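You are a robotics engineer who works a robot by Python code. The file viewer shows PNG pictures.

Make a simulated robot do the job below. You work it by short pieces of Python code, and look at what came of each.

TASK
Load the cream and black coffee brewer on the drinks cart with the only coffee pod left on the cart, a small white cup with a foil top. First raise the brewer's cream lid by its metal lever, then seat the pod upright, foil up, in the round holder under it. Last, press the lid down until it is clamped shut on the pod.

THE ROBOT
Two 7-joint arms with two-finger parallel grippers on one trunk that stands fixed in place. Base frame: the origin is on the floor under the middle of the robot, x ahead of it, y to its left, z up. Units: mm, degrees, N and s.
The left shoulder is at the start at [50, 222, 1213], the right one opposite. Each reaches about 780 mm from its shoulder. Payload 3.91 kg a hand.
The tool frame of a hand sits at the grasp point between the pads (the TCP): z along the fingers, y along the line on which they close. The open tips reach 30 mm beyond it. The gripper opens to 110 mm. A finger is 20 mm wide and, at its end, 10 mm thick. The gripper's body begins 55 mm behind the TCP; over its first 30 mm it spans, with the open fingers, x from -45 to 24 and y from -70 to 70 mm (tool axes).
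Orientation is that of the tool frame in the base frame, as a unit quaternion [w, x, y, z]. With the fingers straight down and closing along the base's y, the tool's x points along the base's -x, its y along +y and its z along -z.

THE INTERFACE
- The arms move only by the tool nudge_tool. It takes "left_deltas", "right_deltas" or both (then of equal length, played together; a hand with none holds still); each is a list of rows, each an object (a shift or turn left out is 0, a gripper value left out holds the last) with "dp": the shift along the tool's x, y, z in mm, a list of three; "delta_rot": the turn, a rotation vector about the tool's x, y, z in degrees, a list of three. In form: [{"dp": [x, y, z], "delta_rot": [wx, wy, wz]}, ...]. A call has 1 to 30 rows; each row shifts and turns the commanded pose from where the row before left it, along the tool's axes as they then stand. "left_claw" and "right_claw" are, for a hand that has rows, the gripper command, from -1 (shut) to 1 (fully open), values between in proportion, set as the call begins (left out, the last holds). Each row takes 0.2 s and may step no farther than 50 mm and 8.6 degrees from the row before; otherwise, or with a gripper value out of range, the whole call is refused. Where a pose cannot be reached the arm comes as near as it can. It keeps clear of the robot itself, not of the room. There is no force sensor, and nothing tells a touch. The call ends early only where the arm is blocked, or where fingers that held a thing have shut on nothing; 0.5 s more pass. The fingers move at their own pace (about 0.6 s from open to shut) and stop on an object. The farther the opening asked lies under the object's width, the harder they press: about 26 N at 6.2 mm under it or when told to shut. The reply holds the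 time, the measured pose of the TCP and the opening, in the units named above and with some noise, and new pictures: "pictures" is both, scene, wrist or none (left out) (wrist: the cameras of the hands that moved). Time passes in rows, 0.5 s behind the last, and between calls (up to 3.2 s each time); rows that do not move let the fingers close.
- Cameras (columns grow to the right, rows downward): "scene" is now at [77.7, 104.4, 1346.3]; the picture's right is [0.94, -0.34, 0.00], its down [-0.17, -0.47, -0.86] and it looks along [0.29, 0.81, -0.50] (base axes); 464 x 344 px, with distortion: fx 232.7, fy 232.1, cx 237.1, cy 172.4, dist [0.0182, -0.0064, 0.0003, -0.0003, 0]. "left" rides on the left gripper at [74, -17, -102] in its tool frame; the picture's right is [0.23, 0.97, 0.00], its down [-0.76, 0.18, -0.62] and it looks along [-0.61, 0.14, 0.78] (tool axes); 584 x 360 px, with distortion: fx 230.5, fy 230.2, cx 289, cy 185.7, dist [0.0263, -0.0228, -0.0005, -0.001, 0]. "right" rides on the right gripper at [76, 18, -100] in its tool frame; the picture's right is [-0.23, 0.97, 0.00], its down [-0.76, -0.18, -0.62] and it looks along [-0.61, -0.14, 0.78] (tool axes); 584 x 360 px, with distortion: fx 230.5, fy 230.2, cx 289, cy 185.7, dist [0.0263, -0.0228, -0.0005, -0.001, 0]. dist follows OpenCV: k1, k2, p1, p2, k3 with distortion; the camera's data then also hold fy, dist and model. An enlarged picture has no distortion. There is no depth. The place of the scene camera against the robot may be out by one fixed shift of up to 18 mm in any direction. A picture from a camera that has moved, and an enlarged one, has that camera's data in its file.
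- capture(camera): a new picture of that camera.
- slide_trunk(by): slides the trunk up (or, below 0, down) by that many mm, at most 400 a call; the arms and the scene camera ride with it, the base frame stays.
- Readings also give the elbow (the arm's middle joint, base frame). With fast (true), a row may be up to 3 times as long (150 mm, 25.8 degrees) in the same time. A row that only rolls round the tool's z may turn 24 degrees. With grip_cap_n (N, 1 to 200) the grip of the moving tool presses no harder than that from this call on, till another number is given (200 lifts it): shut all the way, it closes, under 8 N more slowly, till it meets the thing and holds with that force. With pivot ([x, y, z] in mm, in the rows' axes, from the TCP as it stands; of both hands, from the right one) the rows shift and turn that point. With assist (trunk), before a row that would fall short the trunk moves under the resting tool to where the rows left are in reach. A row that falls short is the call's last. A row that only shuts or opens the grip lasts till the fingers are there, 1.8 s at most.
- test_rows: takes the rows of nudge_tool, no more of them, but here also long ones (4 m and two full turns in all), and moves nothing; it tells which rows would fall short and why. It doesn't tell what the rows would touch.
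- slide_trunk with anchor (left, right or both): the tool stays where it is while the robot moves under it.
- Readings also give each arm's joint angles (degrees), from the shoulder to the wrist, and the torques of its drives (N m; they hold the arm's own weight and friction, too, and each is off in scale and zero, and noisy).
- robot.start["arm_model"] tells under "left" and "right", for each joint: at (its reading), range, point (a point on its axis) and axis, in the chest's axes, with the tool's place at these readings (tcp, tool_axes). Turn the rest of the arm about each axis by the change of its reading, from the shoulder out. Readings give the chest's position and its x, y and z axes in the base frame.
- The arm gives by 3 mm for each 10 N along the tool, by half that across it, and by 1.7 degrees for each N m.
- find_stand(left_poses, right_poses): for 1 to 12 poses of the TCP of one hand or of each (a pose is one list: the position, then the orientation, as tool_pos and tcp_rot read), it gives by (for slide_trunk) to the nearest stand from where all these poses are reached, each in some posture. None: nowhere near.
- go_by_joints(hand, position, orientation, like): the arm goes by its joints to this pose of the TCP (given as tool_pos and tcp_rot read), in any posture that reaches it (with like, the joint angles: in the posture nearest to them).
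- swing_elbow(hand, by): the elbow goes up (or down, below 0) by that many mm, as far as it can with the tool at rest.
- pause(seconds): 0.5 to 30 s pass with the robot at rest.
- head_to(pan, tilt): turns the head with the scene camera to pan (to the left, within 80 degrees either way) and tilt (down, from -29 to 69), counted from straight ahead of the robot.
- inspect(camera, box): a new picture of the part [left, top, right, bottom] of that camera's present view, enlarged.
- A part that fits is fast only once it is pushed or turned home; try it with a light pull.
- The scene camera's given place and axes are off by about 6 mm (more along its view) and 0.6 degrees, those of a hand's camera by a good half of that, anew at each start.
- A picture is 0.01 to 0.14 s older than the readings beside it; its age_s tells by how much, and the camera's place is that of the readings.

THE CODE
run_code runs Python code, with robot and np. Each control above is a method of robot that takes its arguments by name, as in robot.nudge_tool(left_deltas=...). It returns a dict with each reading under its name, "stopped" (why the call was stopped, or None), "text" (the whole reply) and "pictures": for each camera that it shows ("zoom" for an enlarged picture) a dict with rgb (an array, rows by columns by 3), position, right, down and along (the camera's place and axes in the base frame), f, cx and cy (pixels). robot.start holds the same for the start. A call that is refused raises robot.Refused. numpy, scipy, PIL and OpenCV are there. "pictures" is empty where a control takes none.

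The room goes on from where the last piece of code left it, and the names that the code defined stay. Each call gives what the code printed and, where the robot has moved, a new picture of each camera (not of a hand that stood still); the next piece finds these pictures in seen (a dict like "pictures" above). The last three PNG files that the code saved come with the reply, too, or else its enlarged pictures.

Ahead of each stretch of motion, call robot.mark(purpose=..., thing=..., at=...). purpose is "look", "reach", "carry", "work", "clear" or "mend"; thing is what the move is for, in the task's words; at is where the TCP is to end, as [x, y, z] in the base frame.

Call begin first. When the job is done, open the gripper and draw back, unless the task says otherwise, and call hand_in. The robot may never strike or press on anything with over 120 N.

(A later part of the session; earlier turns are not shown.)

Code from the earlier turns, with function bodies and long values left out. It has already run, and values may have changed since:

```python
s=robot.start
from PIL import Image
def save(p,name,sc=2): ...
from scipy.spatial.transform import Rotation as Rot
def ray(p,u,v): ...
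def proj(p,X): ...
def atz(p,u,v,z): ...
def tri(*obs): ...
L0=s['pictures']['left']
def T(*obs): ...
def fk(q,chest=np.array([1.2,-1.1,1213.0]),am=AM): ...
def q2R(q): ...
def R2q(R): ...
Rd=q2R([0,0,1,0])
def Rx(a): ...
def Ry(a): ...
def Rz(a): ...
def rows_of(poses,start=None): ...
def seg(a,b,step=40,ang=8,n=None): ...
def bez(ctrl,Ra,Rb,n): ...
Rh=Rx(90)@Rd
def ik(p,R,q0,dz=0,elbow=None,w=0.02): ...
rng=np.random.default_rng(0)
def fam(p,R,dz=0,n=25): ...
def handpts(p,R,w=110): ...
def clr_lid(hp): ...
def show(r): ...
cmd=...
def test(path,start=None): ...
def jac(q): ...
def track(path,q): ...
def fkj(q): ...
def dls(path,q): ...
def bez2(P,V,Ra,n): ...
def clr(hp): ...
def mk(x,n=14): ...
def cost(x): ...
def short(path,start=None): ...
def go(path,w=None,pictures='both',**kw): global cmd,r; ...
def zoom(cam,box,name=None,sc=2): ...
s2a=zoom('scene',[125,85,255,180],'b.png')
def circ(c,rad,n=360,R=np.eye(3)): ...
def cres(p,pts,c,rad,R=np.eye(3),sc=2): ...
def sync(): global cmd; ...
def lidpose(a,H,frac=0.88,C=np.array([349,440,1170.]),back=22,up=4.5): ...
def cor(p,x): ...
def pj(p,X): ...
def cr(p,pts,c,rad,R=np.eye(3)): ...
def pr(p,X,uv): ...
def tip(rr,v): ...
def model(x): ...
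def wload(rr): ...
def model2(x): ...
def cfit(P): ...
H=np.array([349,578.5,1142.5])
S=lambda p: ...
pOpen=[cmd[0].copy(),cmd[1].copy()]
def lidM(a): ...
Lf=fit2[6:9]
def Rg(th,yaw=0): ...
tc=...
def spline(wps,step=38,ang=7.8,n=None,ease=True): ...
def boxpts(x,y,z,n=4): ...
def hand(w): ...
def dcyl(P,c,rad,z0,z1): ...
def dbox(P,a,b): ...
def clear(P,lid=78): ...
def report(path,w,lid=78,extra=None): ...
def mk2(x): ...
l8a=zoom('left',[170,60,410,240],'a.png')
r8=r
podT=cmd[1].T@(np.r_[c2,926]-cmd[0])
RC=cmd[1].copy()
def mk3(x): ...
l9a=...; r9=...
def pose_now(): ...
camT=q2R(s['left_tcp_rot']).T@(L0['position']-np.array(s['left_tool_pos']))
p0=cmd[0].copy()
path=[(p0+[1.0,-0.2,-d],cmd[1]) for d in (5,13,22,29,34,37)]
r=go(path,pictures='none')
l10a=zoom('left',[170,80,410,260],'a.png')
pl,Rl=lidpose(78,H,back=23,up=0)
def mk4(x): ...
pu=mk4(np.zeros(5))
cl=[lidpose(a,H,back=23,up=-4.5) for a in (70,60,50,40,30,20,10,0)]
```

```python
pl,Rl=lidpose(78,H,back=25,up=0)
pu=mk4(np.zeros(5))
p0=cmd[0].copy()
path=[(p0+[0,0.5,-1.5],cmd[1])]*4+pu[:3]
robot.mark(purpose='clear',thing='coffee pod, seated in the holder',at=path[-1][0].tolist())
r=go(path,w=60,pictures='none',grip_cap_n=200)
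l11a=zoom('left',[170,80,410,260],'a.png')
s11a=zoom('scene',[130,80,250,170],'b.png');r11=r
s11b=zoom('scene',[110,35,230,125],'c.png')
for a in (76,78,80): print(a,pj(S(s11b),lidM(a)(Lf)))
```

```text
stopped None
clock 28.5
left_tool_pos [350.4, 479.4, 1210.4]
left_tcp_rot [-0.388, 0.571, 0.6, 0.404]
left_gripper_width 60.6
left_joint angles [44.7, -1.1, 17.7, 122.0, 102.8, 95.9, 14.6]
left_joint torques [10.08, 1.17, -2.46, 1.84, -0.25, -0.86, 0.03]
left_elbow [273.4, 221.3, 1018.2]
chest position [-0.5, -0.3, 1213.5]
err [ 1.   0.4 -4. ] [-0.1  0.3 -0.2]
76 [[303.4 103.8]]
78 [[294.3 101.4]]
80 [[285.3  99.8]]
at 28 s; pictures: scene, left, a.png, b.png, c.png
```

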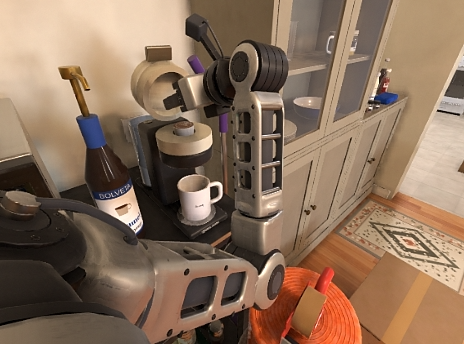

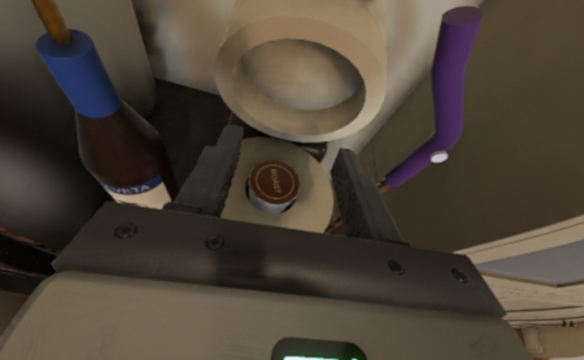

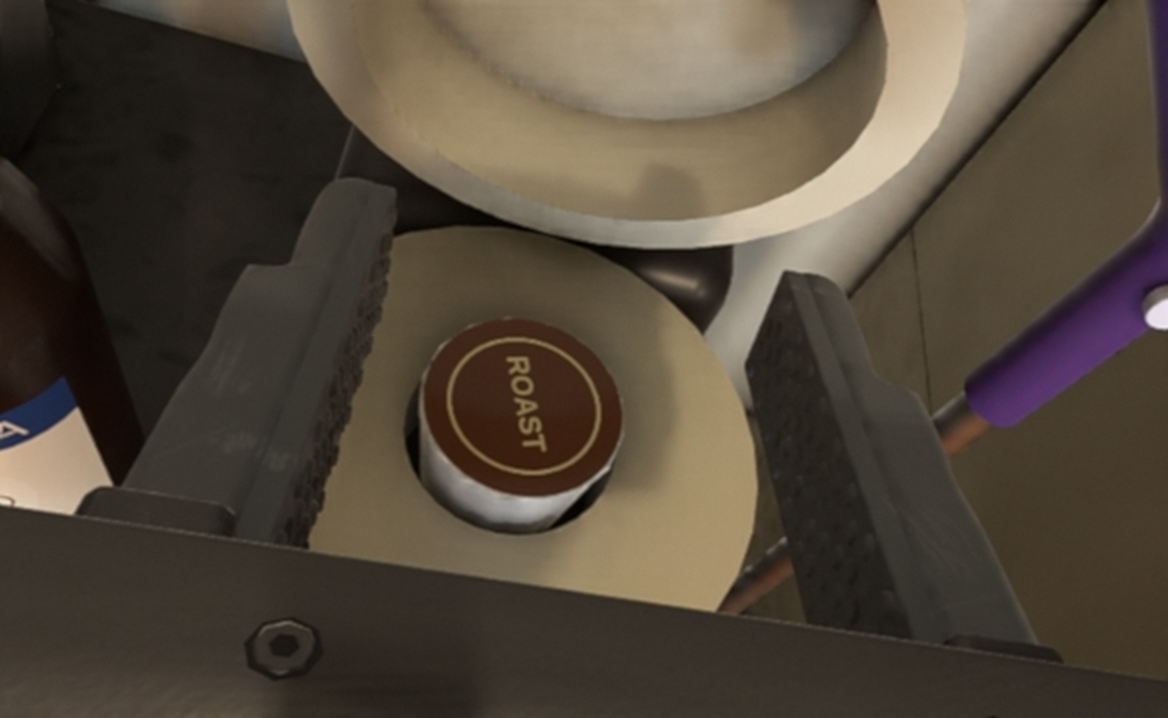

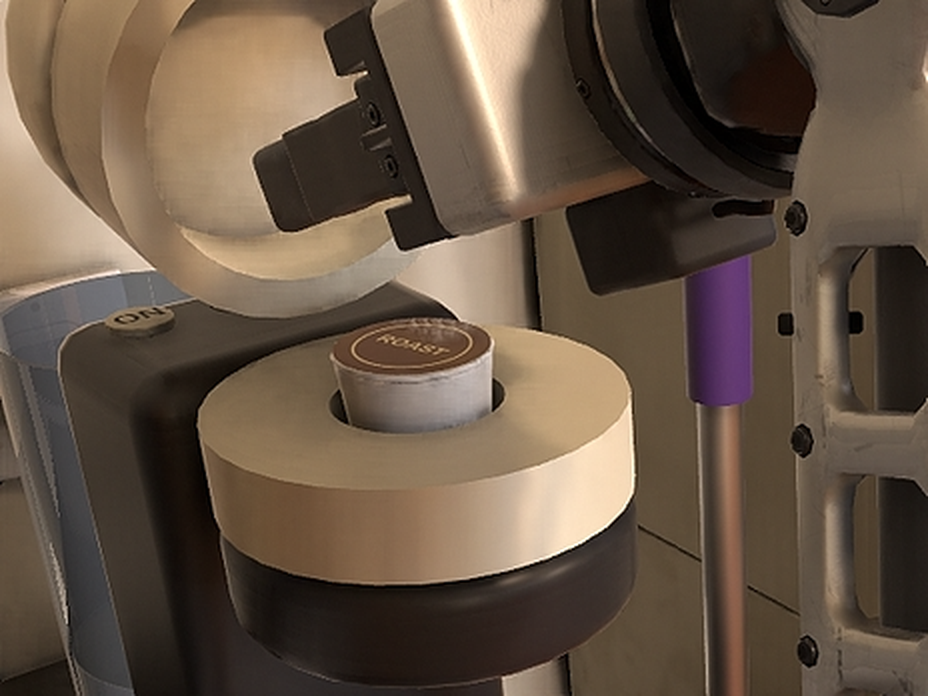

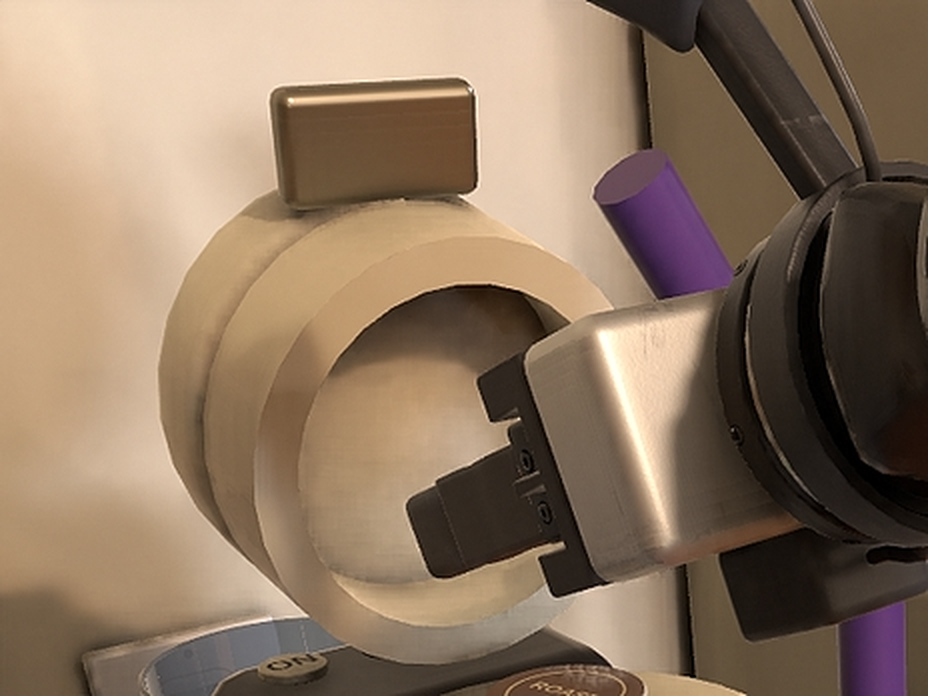

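```python
print('pod top',T((l11a,523,404),(S(s11a),412,346)))
pl,Rl=lidpose(78.7,H,back=24.5,up=0)
rest=pu[3:-3]+[(pl+[0,-17,27],Rl),(pl+[0,-5,12],Rl),(pl+[0,-1,3],Rl),(pl,Rl)]
report(rest,30);f=short(rest+cl);print(f)
if not f[0]:
    robot.mark(purpose='reach',thing="metal lever of the brewer's lid",at=pl.tolist())
    r=go(rest,w=30,pictures='none');wload(r)
    l12a=zoom('left',[60,0,400,210],'a.png');r12=r
```

```text
pod top (array([ 349. ,  514.8, 1147. ]), [0.8, 0.8])
[ 349.3  475.  1231.6] [-0.01, 0.9, -0.43] 18 7.8 ('lid', 38)
[ 349.2  473.5 1242.1] [-0.02, 0.87, -0.49] 11 8.0 ('lid', 37)
[ 349.1  473.1 1250.1] [-0.01, 0.84, -0.54] 8 8.0 ('lid', 34)
[ 349.1  473.6 1257.5] [-0.01, 0.8, -0.6] 7 8.0 ('lid', 31)
[ 349.   475.1 1265.6] [0.0, 0.76, -0.65] 8 8.0 ('lid', 29)
[ 349.   477.8 1274.9] [-0.0, 0.72, -0.69] 10 8.0 ('lid', 27)
[ 349.   481.6 1284.5] [-0.0, 0.68, -0.74] 10 8.0 ('lid', 27)
[ 349.   486.9 1295. ] [-0.0, 0.63, -0.78] 12 8.0 ('lid', 30)
[ 349.   494.2 1306.7] [-0.0, 0.57, -0.82] 14 8.0 ('lid', 34)
[ 349.   504.3 1320.4] [-0.0, 0.52, -0.86] 17 8.0 ('lever', 31)
[ 349.   516.5 1334.5] [-0.0, 0.46, -0.89] 19 8.0 ('lever', 31)
[ 349.   530.5 1342.4] [-0.0, 0.39, -0.92] 16 7.8 ('lever', 30)
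[ 349.   552.7 1333.6] [0.0, 0.35, -0.94] 24 3.4 ('lever', 16)
[ 349.   564.7 1318.6] [0.0, 0.35, -0.94] 19 0.0 ('lever', 10)
[ 349.   568.7 1309.6] [0.0, 0.35, -0.94] 10 0.0 ('lid', 8)
[ 349.   569.7 1306.6] [0.0, 0.35, -0.94] 3 0.0 ('lid', 4)
([], '')
stopped None
clock 32.2
left_tool_pos [350.6, 569.4, 1305.1]
left_tcp_rot [-0.002, 0.0, 0.984, 0.18]
left_gripper_width 30.3
left_joint angles [112.7, 2.8, 63.1, 74.2, 71.3, 98.6, 92.3]
left_joint torques [11.21, -2.65, -5.97, -1.62, -0.03, -0.28, 0.01]
left_elbow [319.3, 253.9, 1337.0]
chest position [-0.4, -0.4, 1213.1]
err [ 1.6 -0.3 -1.5] [-0.   0.2  0. ]
wrist extra torque [-0.01, 0.05, 0.01] -> force by tip (N) [-0.1 -0.2 -0.1]
at 32 s; pictures: scene, left, a.png
```

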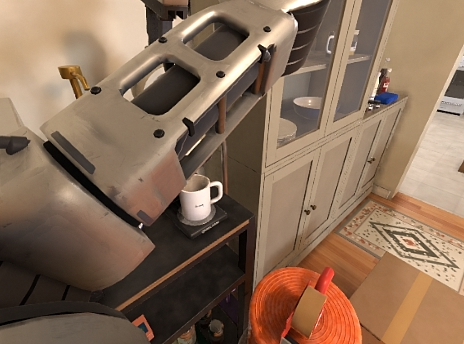

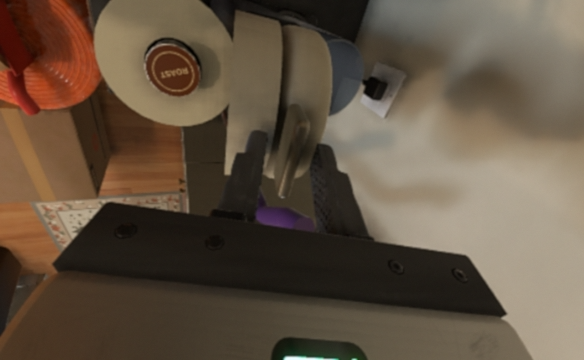

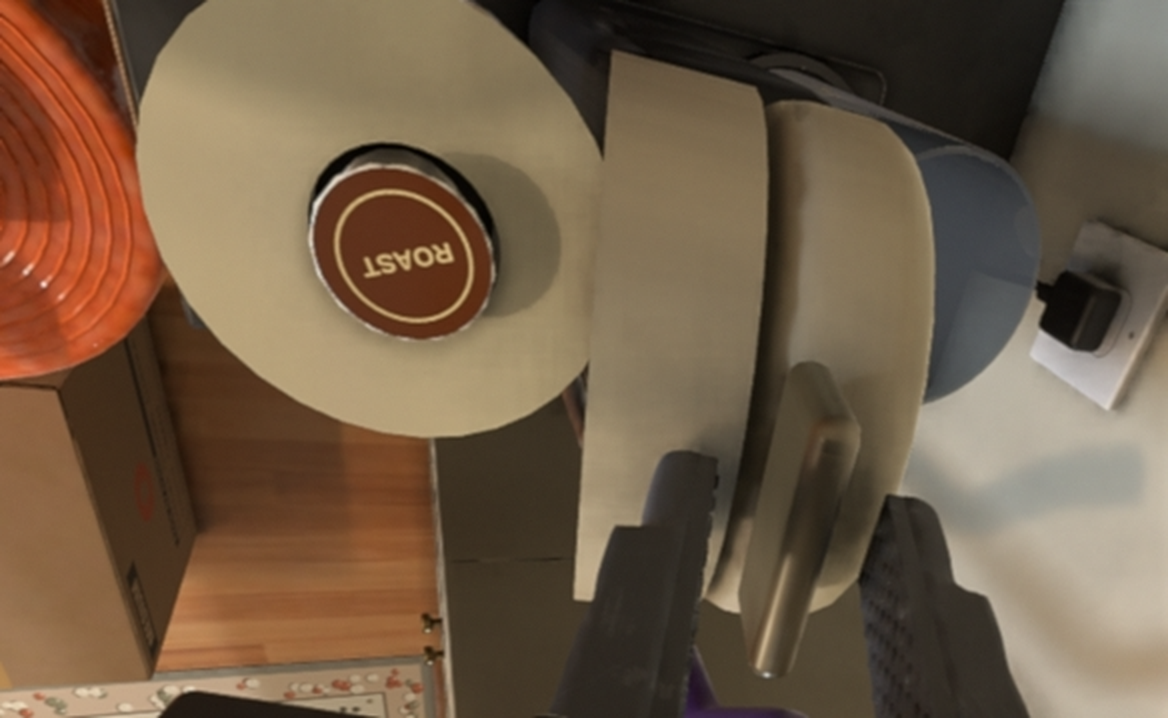

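```python
sync()
path=[lidpose(a,H,back=23,up=-5) for a in (78,74,68,61,54,47,40,33,26,20,15,11,8,5.5,3.5,1.7,0)]
f=short(path);print(f,path[-1][0])
if not f[0]:
    robot.mark(purpose='work',thing="brewer's cream lid, pressed shut on the pod",at=path[-1][0].tolist())
    r=go(path,w=18,pictures='none');wload(r)
    l13a=zoom('left',[170,0,400,190],'a.png')
    s13a=zoom('scene',[125,70,255,170],'b.png');r13=r
```

```text
([], '') [ 349.  417. 1165.]
stopped None
clock 36.4
left_tool_pos [349.1, 417.9, 1166.3]
left_tcp_rot [0.002, 0.0, 0.706, 0.708]
left_gripper_width 18.5
left_joint angles [19.9, -5.0, 4.0, 125.8, 88.3, 83.5, 124.7]
left_joint torques [7.58, 0.77, -1.64, 3.35, -0.63, -0.78, 0.01]
left_elbow [171.1, 198.1, 941.5]
chest position [-0.4, -0.4, 1213.1]
err [0.1 0.9 1.3] [ 0.2 -0.2 -0.2]
wrist extra torque [-0.11, -0.01, 0.01] -> force by tip (N) [-0.4 -0.   0.3]
at 36 s; pictures: scene, left, a.png, b.png
```

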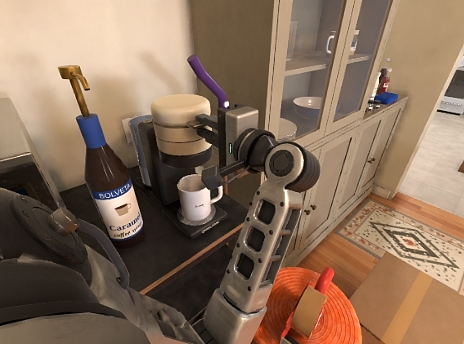

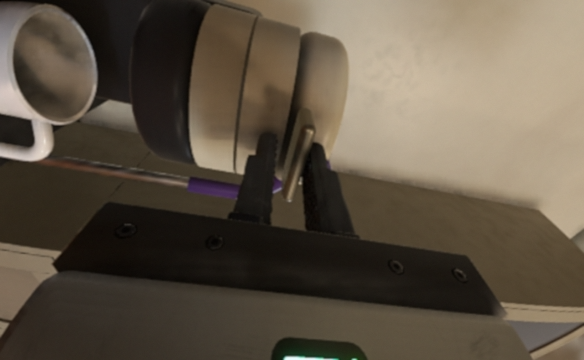

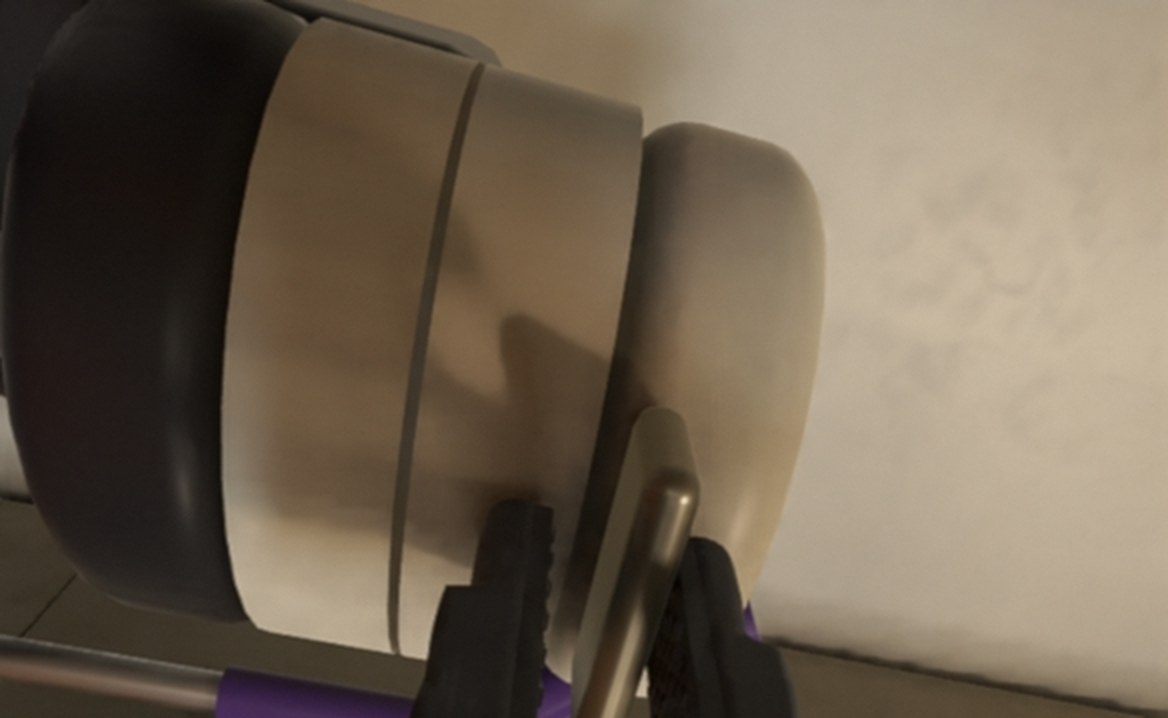

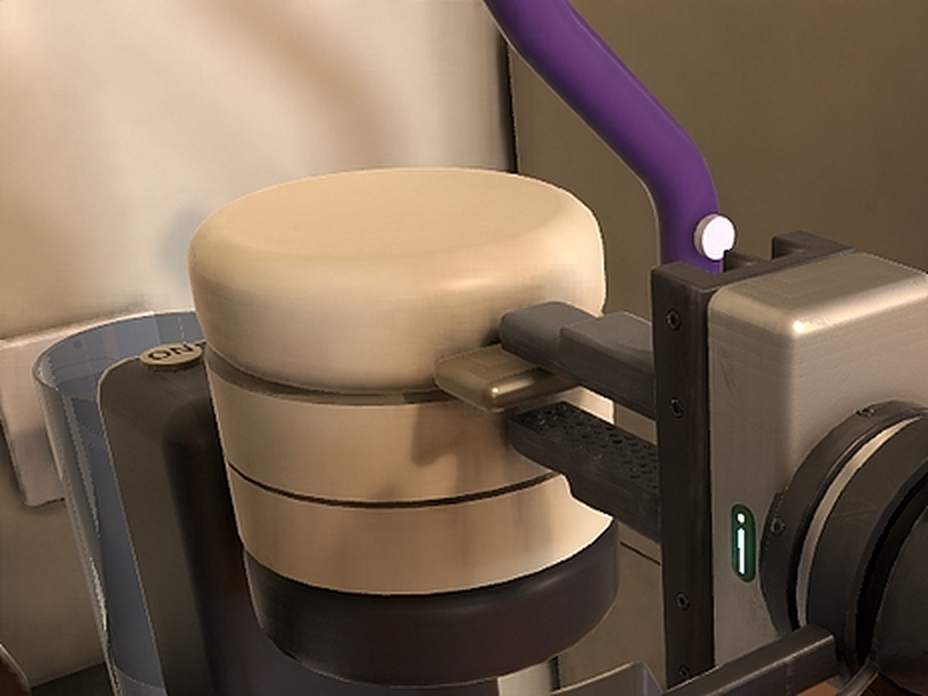

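```python
p0=cmd[0].copy()
path=[(p0+[0,0,-d],Rx(-d/6)@Rh) for d in (2,4,5.5)]
robot.mark(purpose='work',thing="brewer's cream lid, pressed shut on the pod",at=path[-1][0].tolist())
r=go(path,pictures='none');wload(r)
l14a=zoom('left',[170,0,400,190],'a.png')
s14a=zoom('scene',[125,70,255,170],'b.png');r14=r
```

```text
stopped None
clock 37.3
left_tool_pos [349.1, 418.8, 1163.3]
left_tcp_rot [0.002, -0.001, 0.708, 0.706]
left_gripper_width 20.1
left_joint angles [19.8, -5.4, 4.2, 125.6, 88.4, 83.6, 125.1]
left_joint torques [5.75, -2.1, -1.23, 2.12, 0.62, 0.82, 0.07]
left_elbow [169.1, 198.8, 942.0]
chest position [-0.8, -0.7, 1213.3]
err [0.1 1.8 3.8] [ 0.8 -0.2 -0.1]
wrist extra torque [1.15, 1.58, 0.07] -> force by tip (N) [ 0.1 -0.1 -9.3]
at 37 s; pictures: scene, a.png, b.png
```

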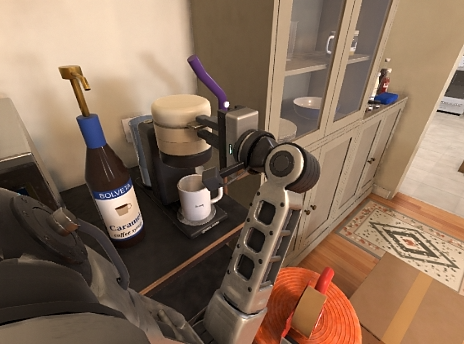

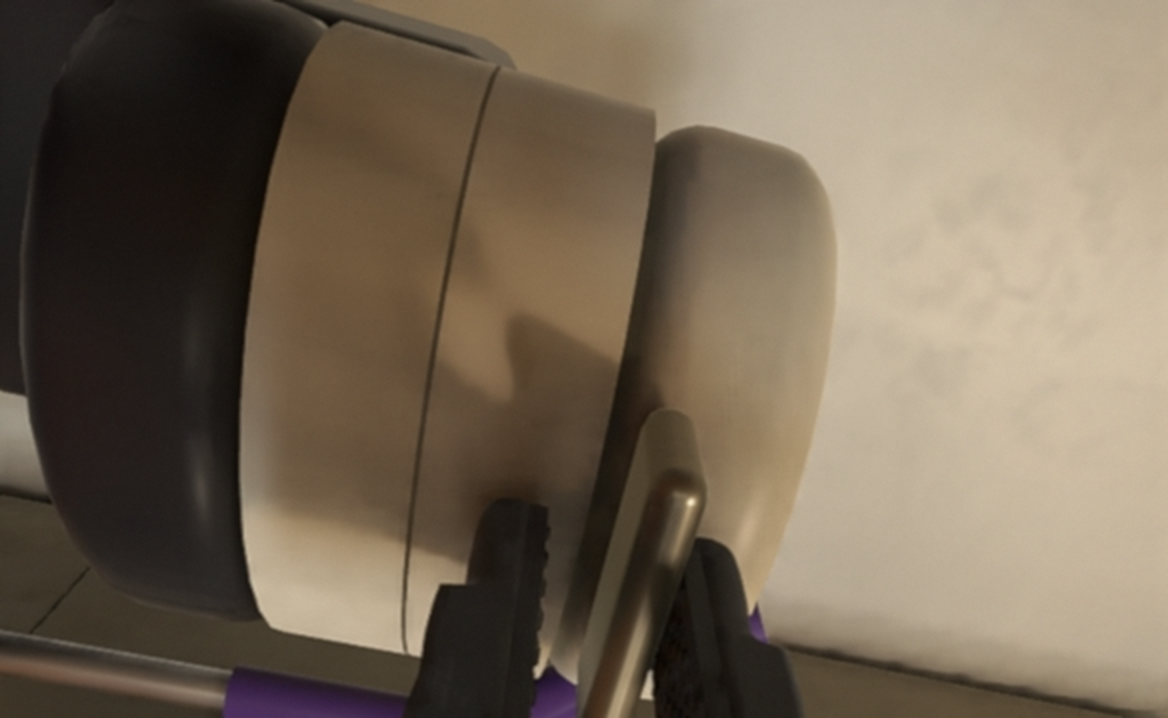

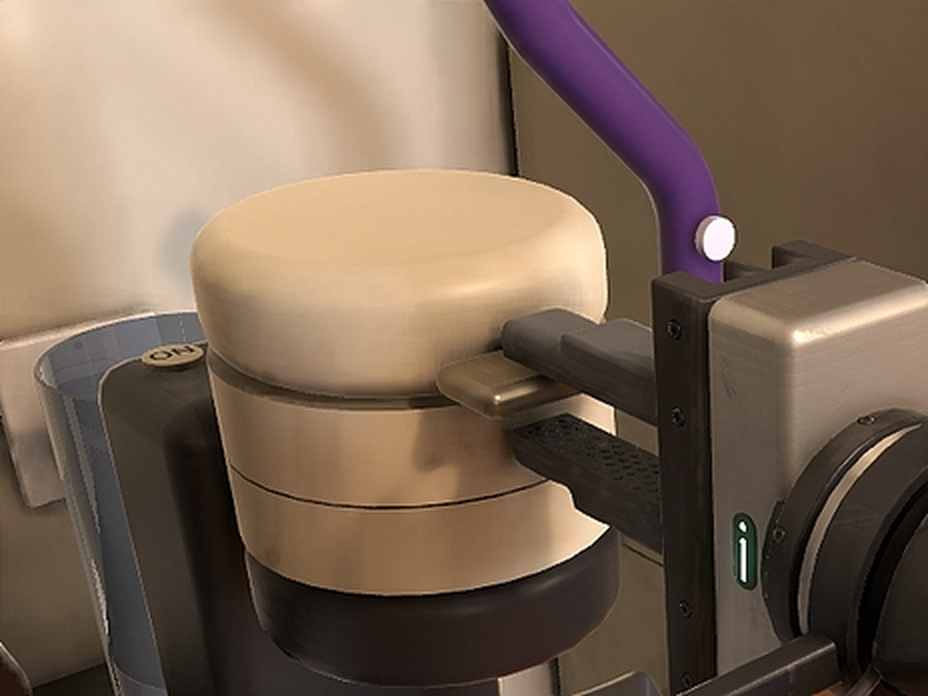

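```python
path=[(np.array(p,float),Rh) for p in ([349,417,1167],[349,405,1168],[349,378,1168],[349,352,1168],[349,340,1168])]
f=short(path);print(f)
robot.mark(purpose='clear',thing='coffee brewer',at=path[-1][0].tolist())
r=go(path,w=110,pictures='none');wload(r)
l15a=zoom('left',[160,0,380,160],'a.png')
s15a=zoom('scene',[125,85,255,180],'b.png')
A=np.asarray(s2a['rgb']).astype(float);B=np.asarray(s15a['rgb']).astype(float)
Image.fromarray(np.hstack([A[20:320,60:340],B[20:320,60:340]]).astype(np.uint8)).resize((1400,750),Image.LANCZOS).save('c.png')
```

```text
([], '')
stopped None
clock 38.6
left_tool_pos [349.0, 338.1, 1169.2]
left_tcp_rot [0.001, 0.003, 0.706, 0.708]
left_gripper_width 109.5
left_joint angles [20.4, -7.0, -12.0, 124.0, 77.6, 95.6, 124.2]
left_joint torques [7.76, -1.65, -0.93, 3.13, -0.56, -0.75, 0.02]
left_elbow [171.0, 181.1, 941.3]
chest position [-0.4, -0.4, 1213.1]
err [ 0.  -1.9  1.2] [ 0.2  0.2 -0.3]
wrist extra torque [-0.04, 0.02, 0.02] -> force by tip (N) [-0.2  0.   0. ]
at 39 s; pictures: scene, left, a.png, b.png, c.png
```

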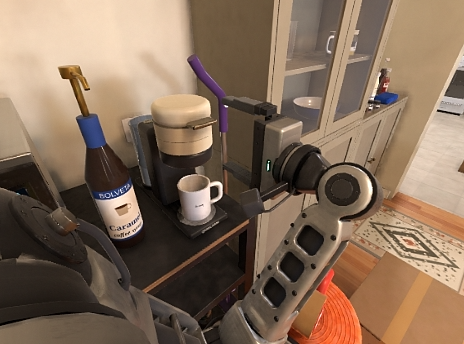

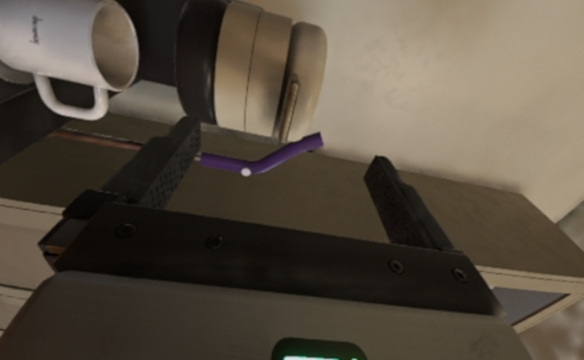

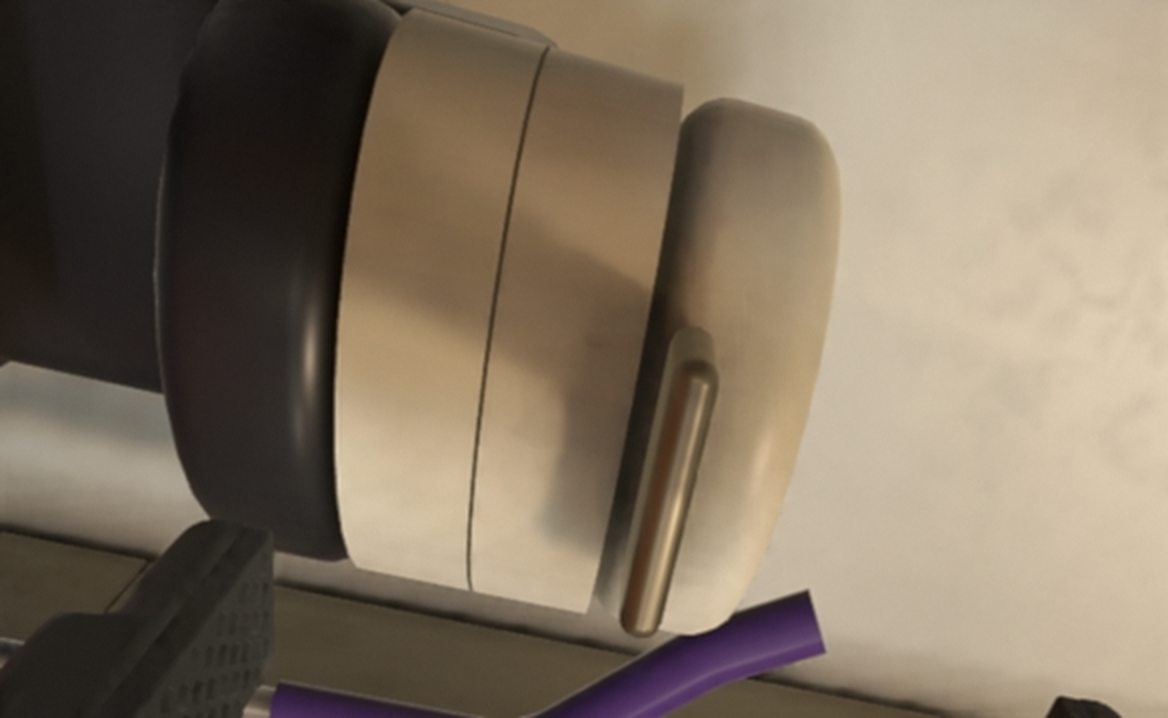

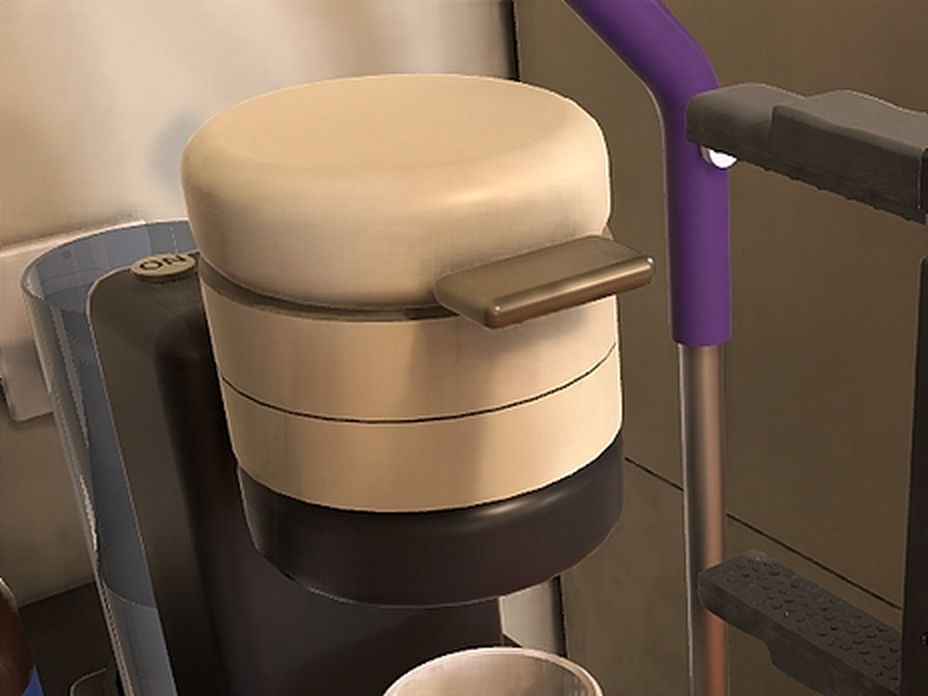

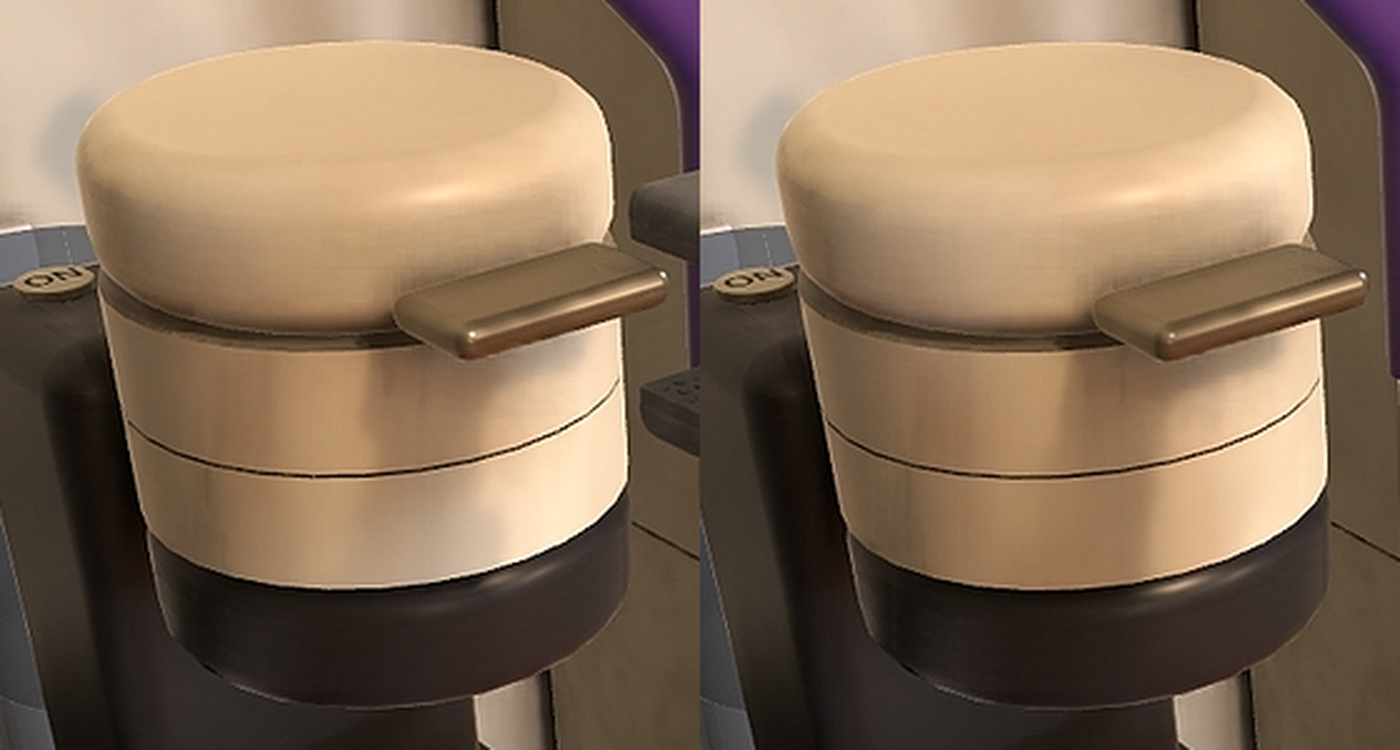

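Request:
hand_in()

```text
Handed in.
```

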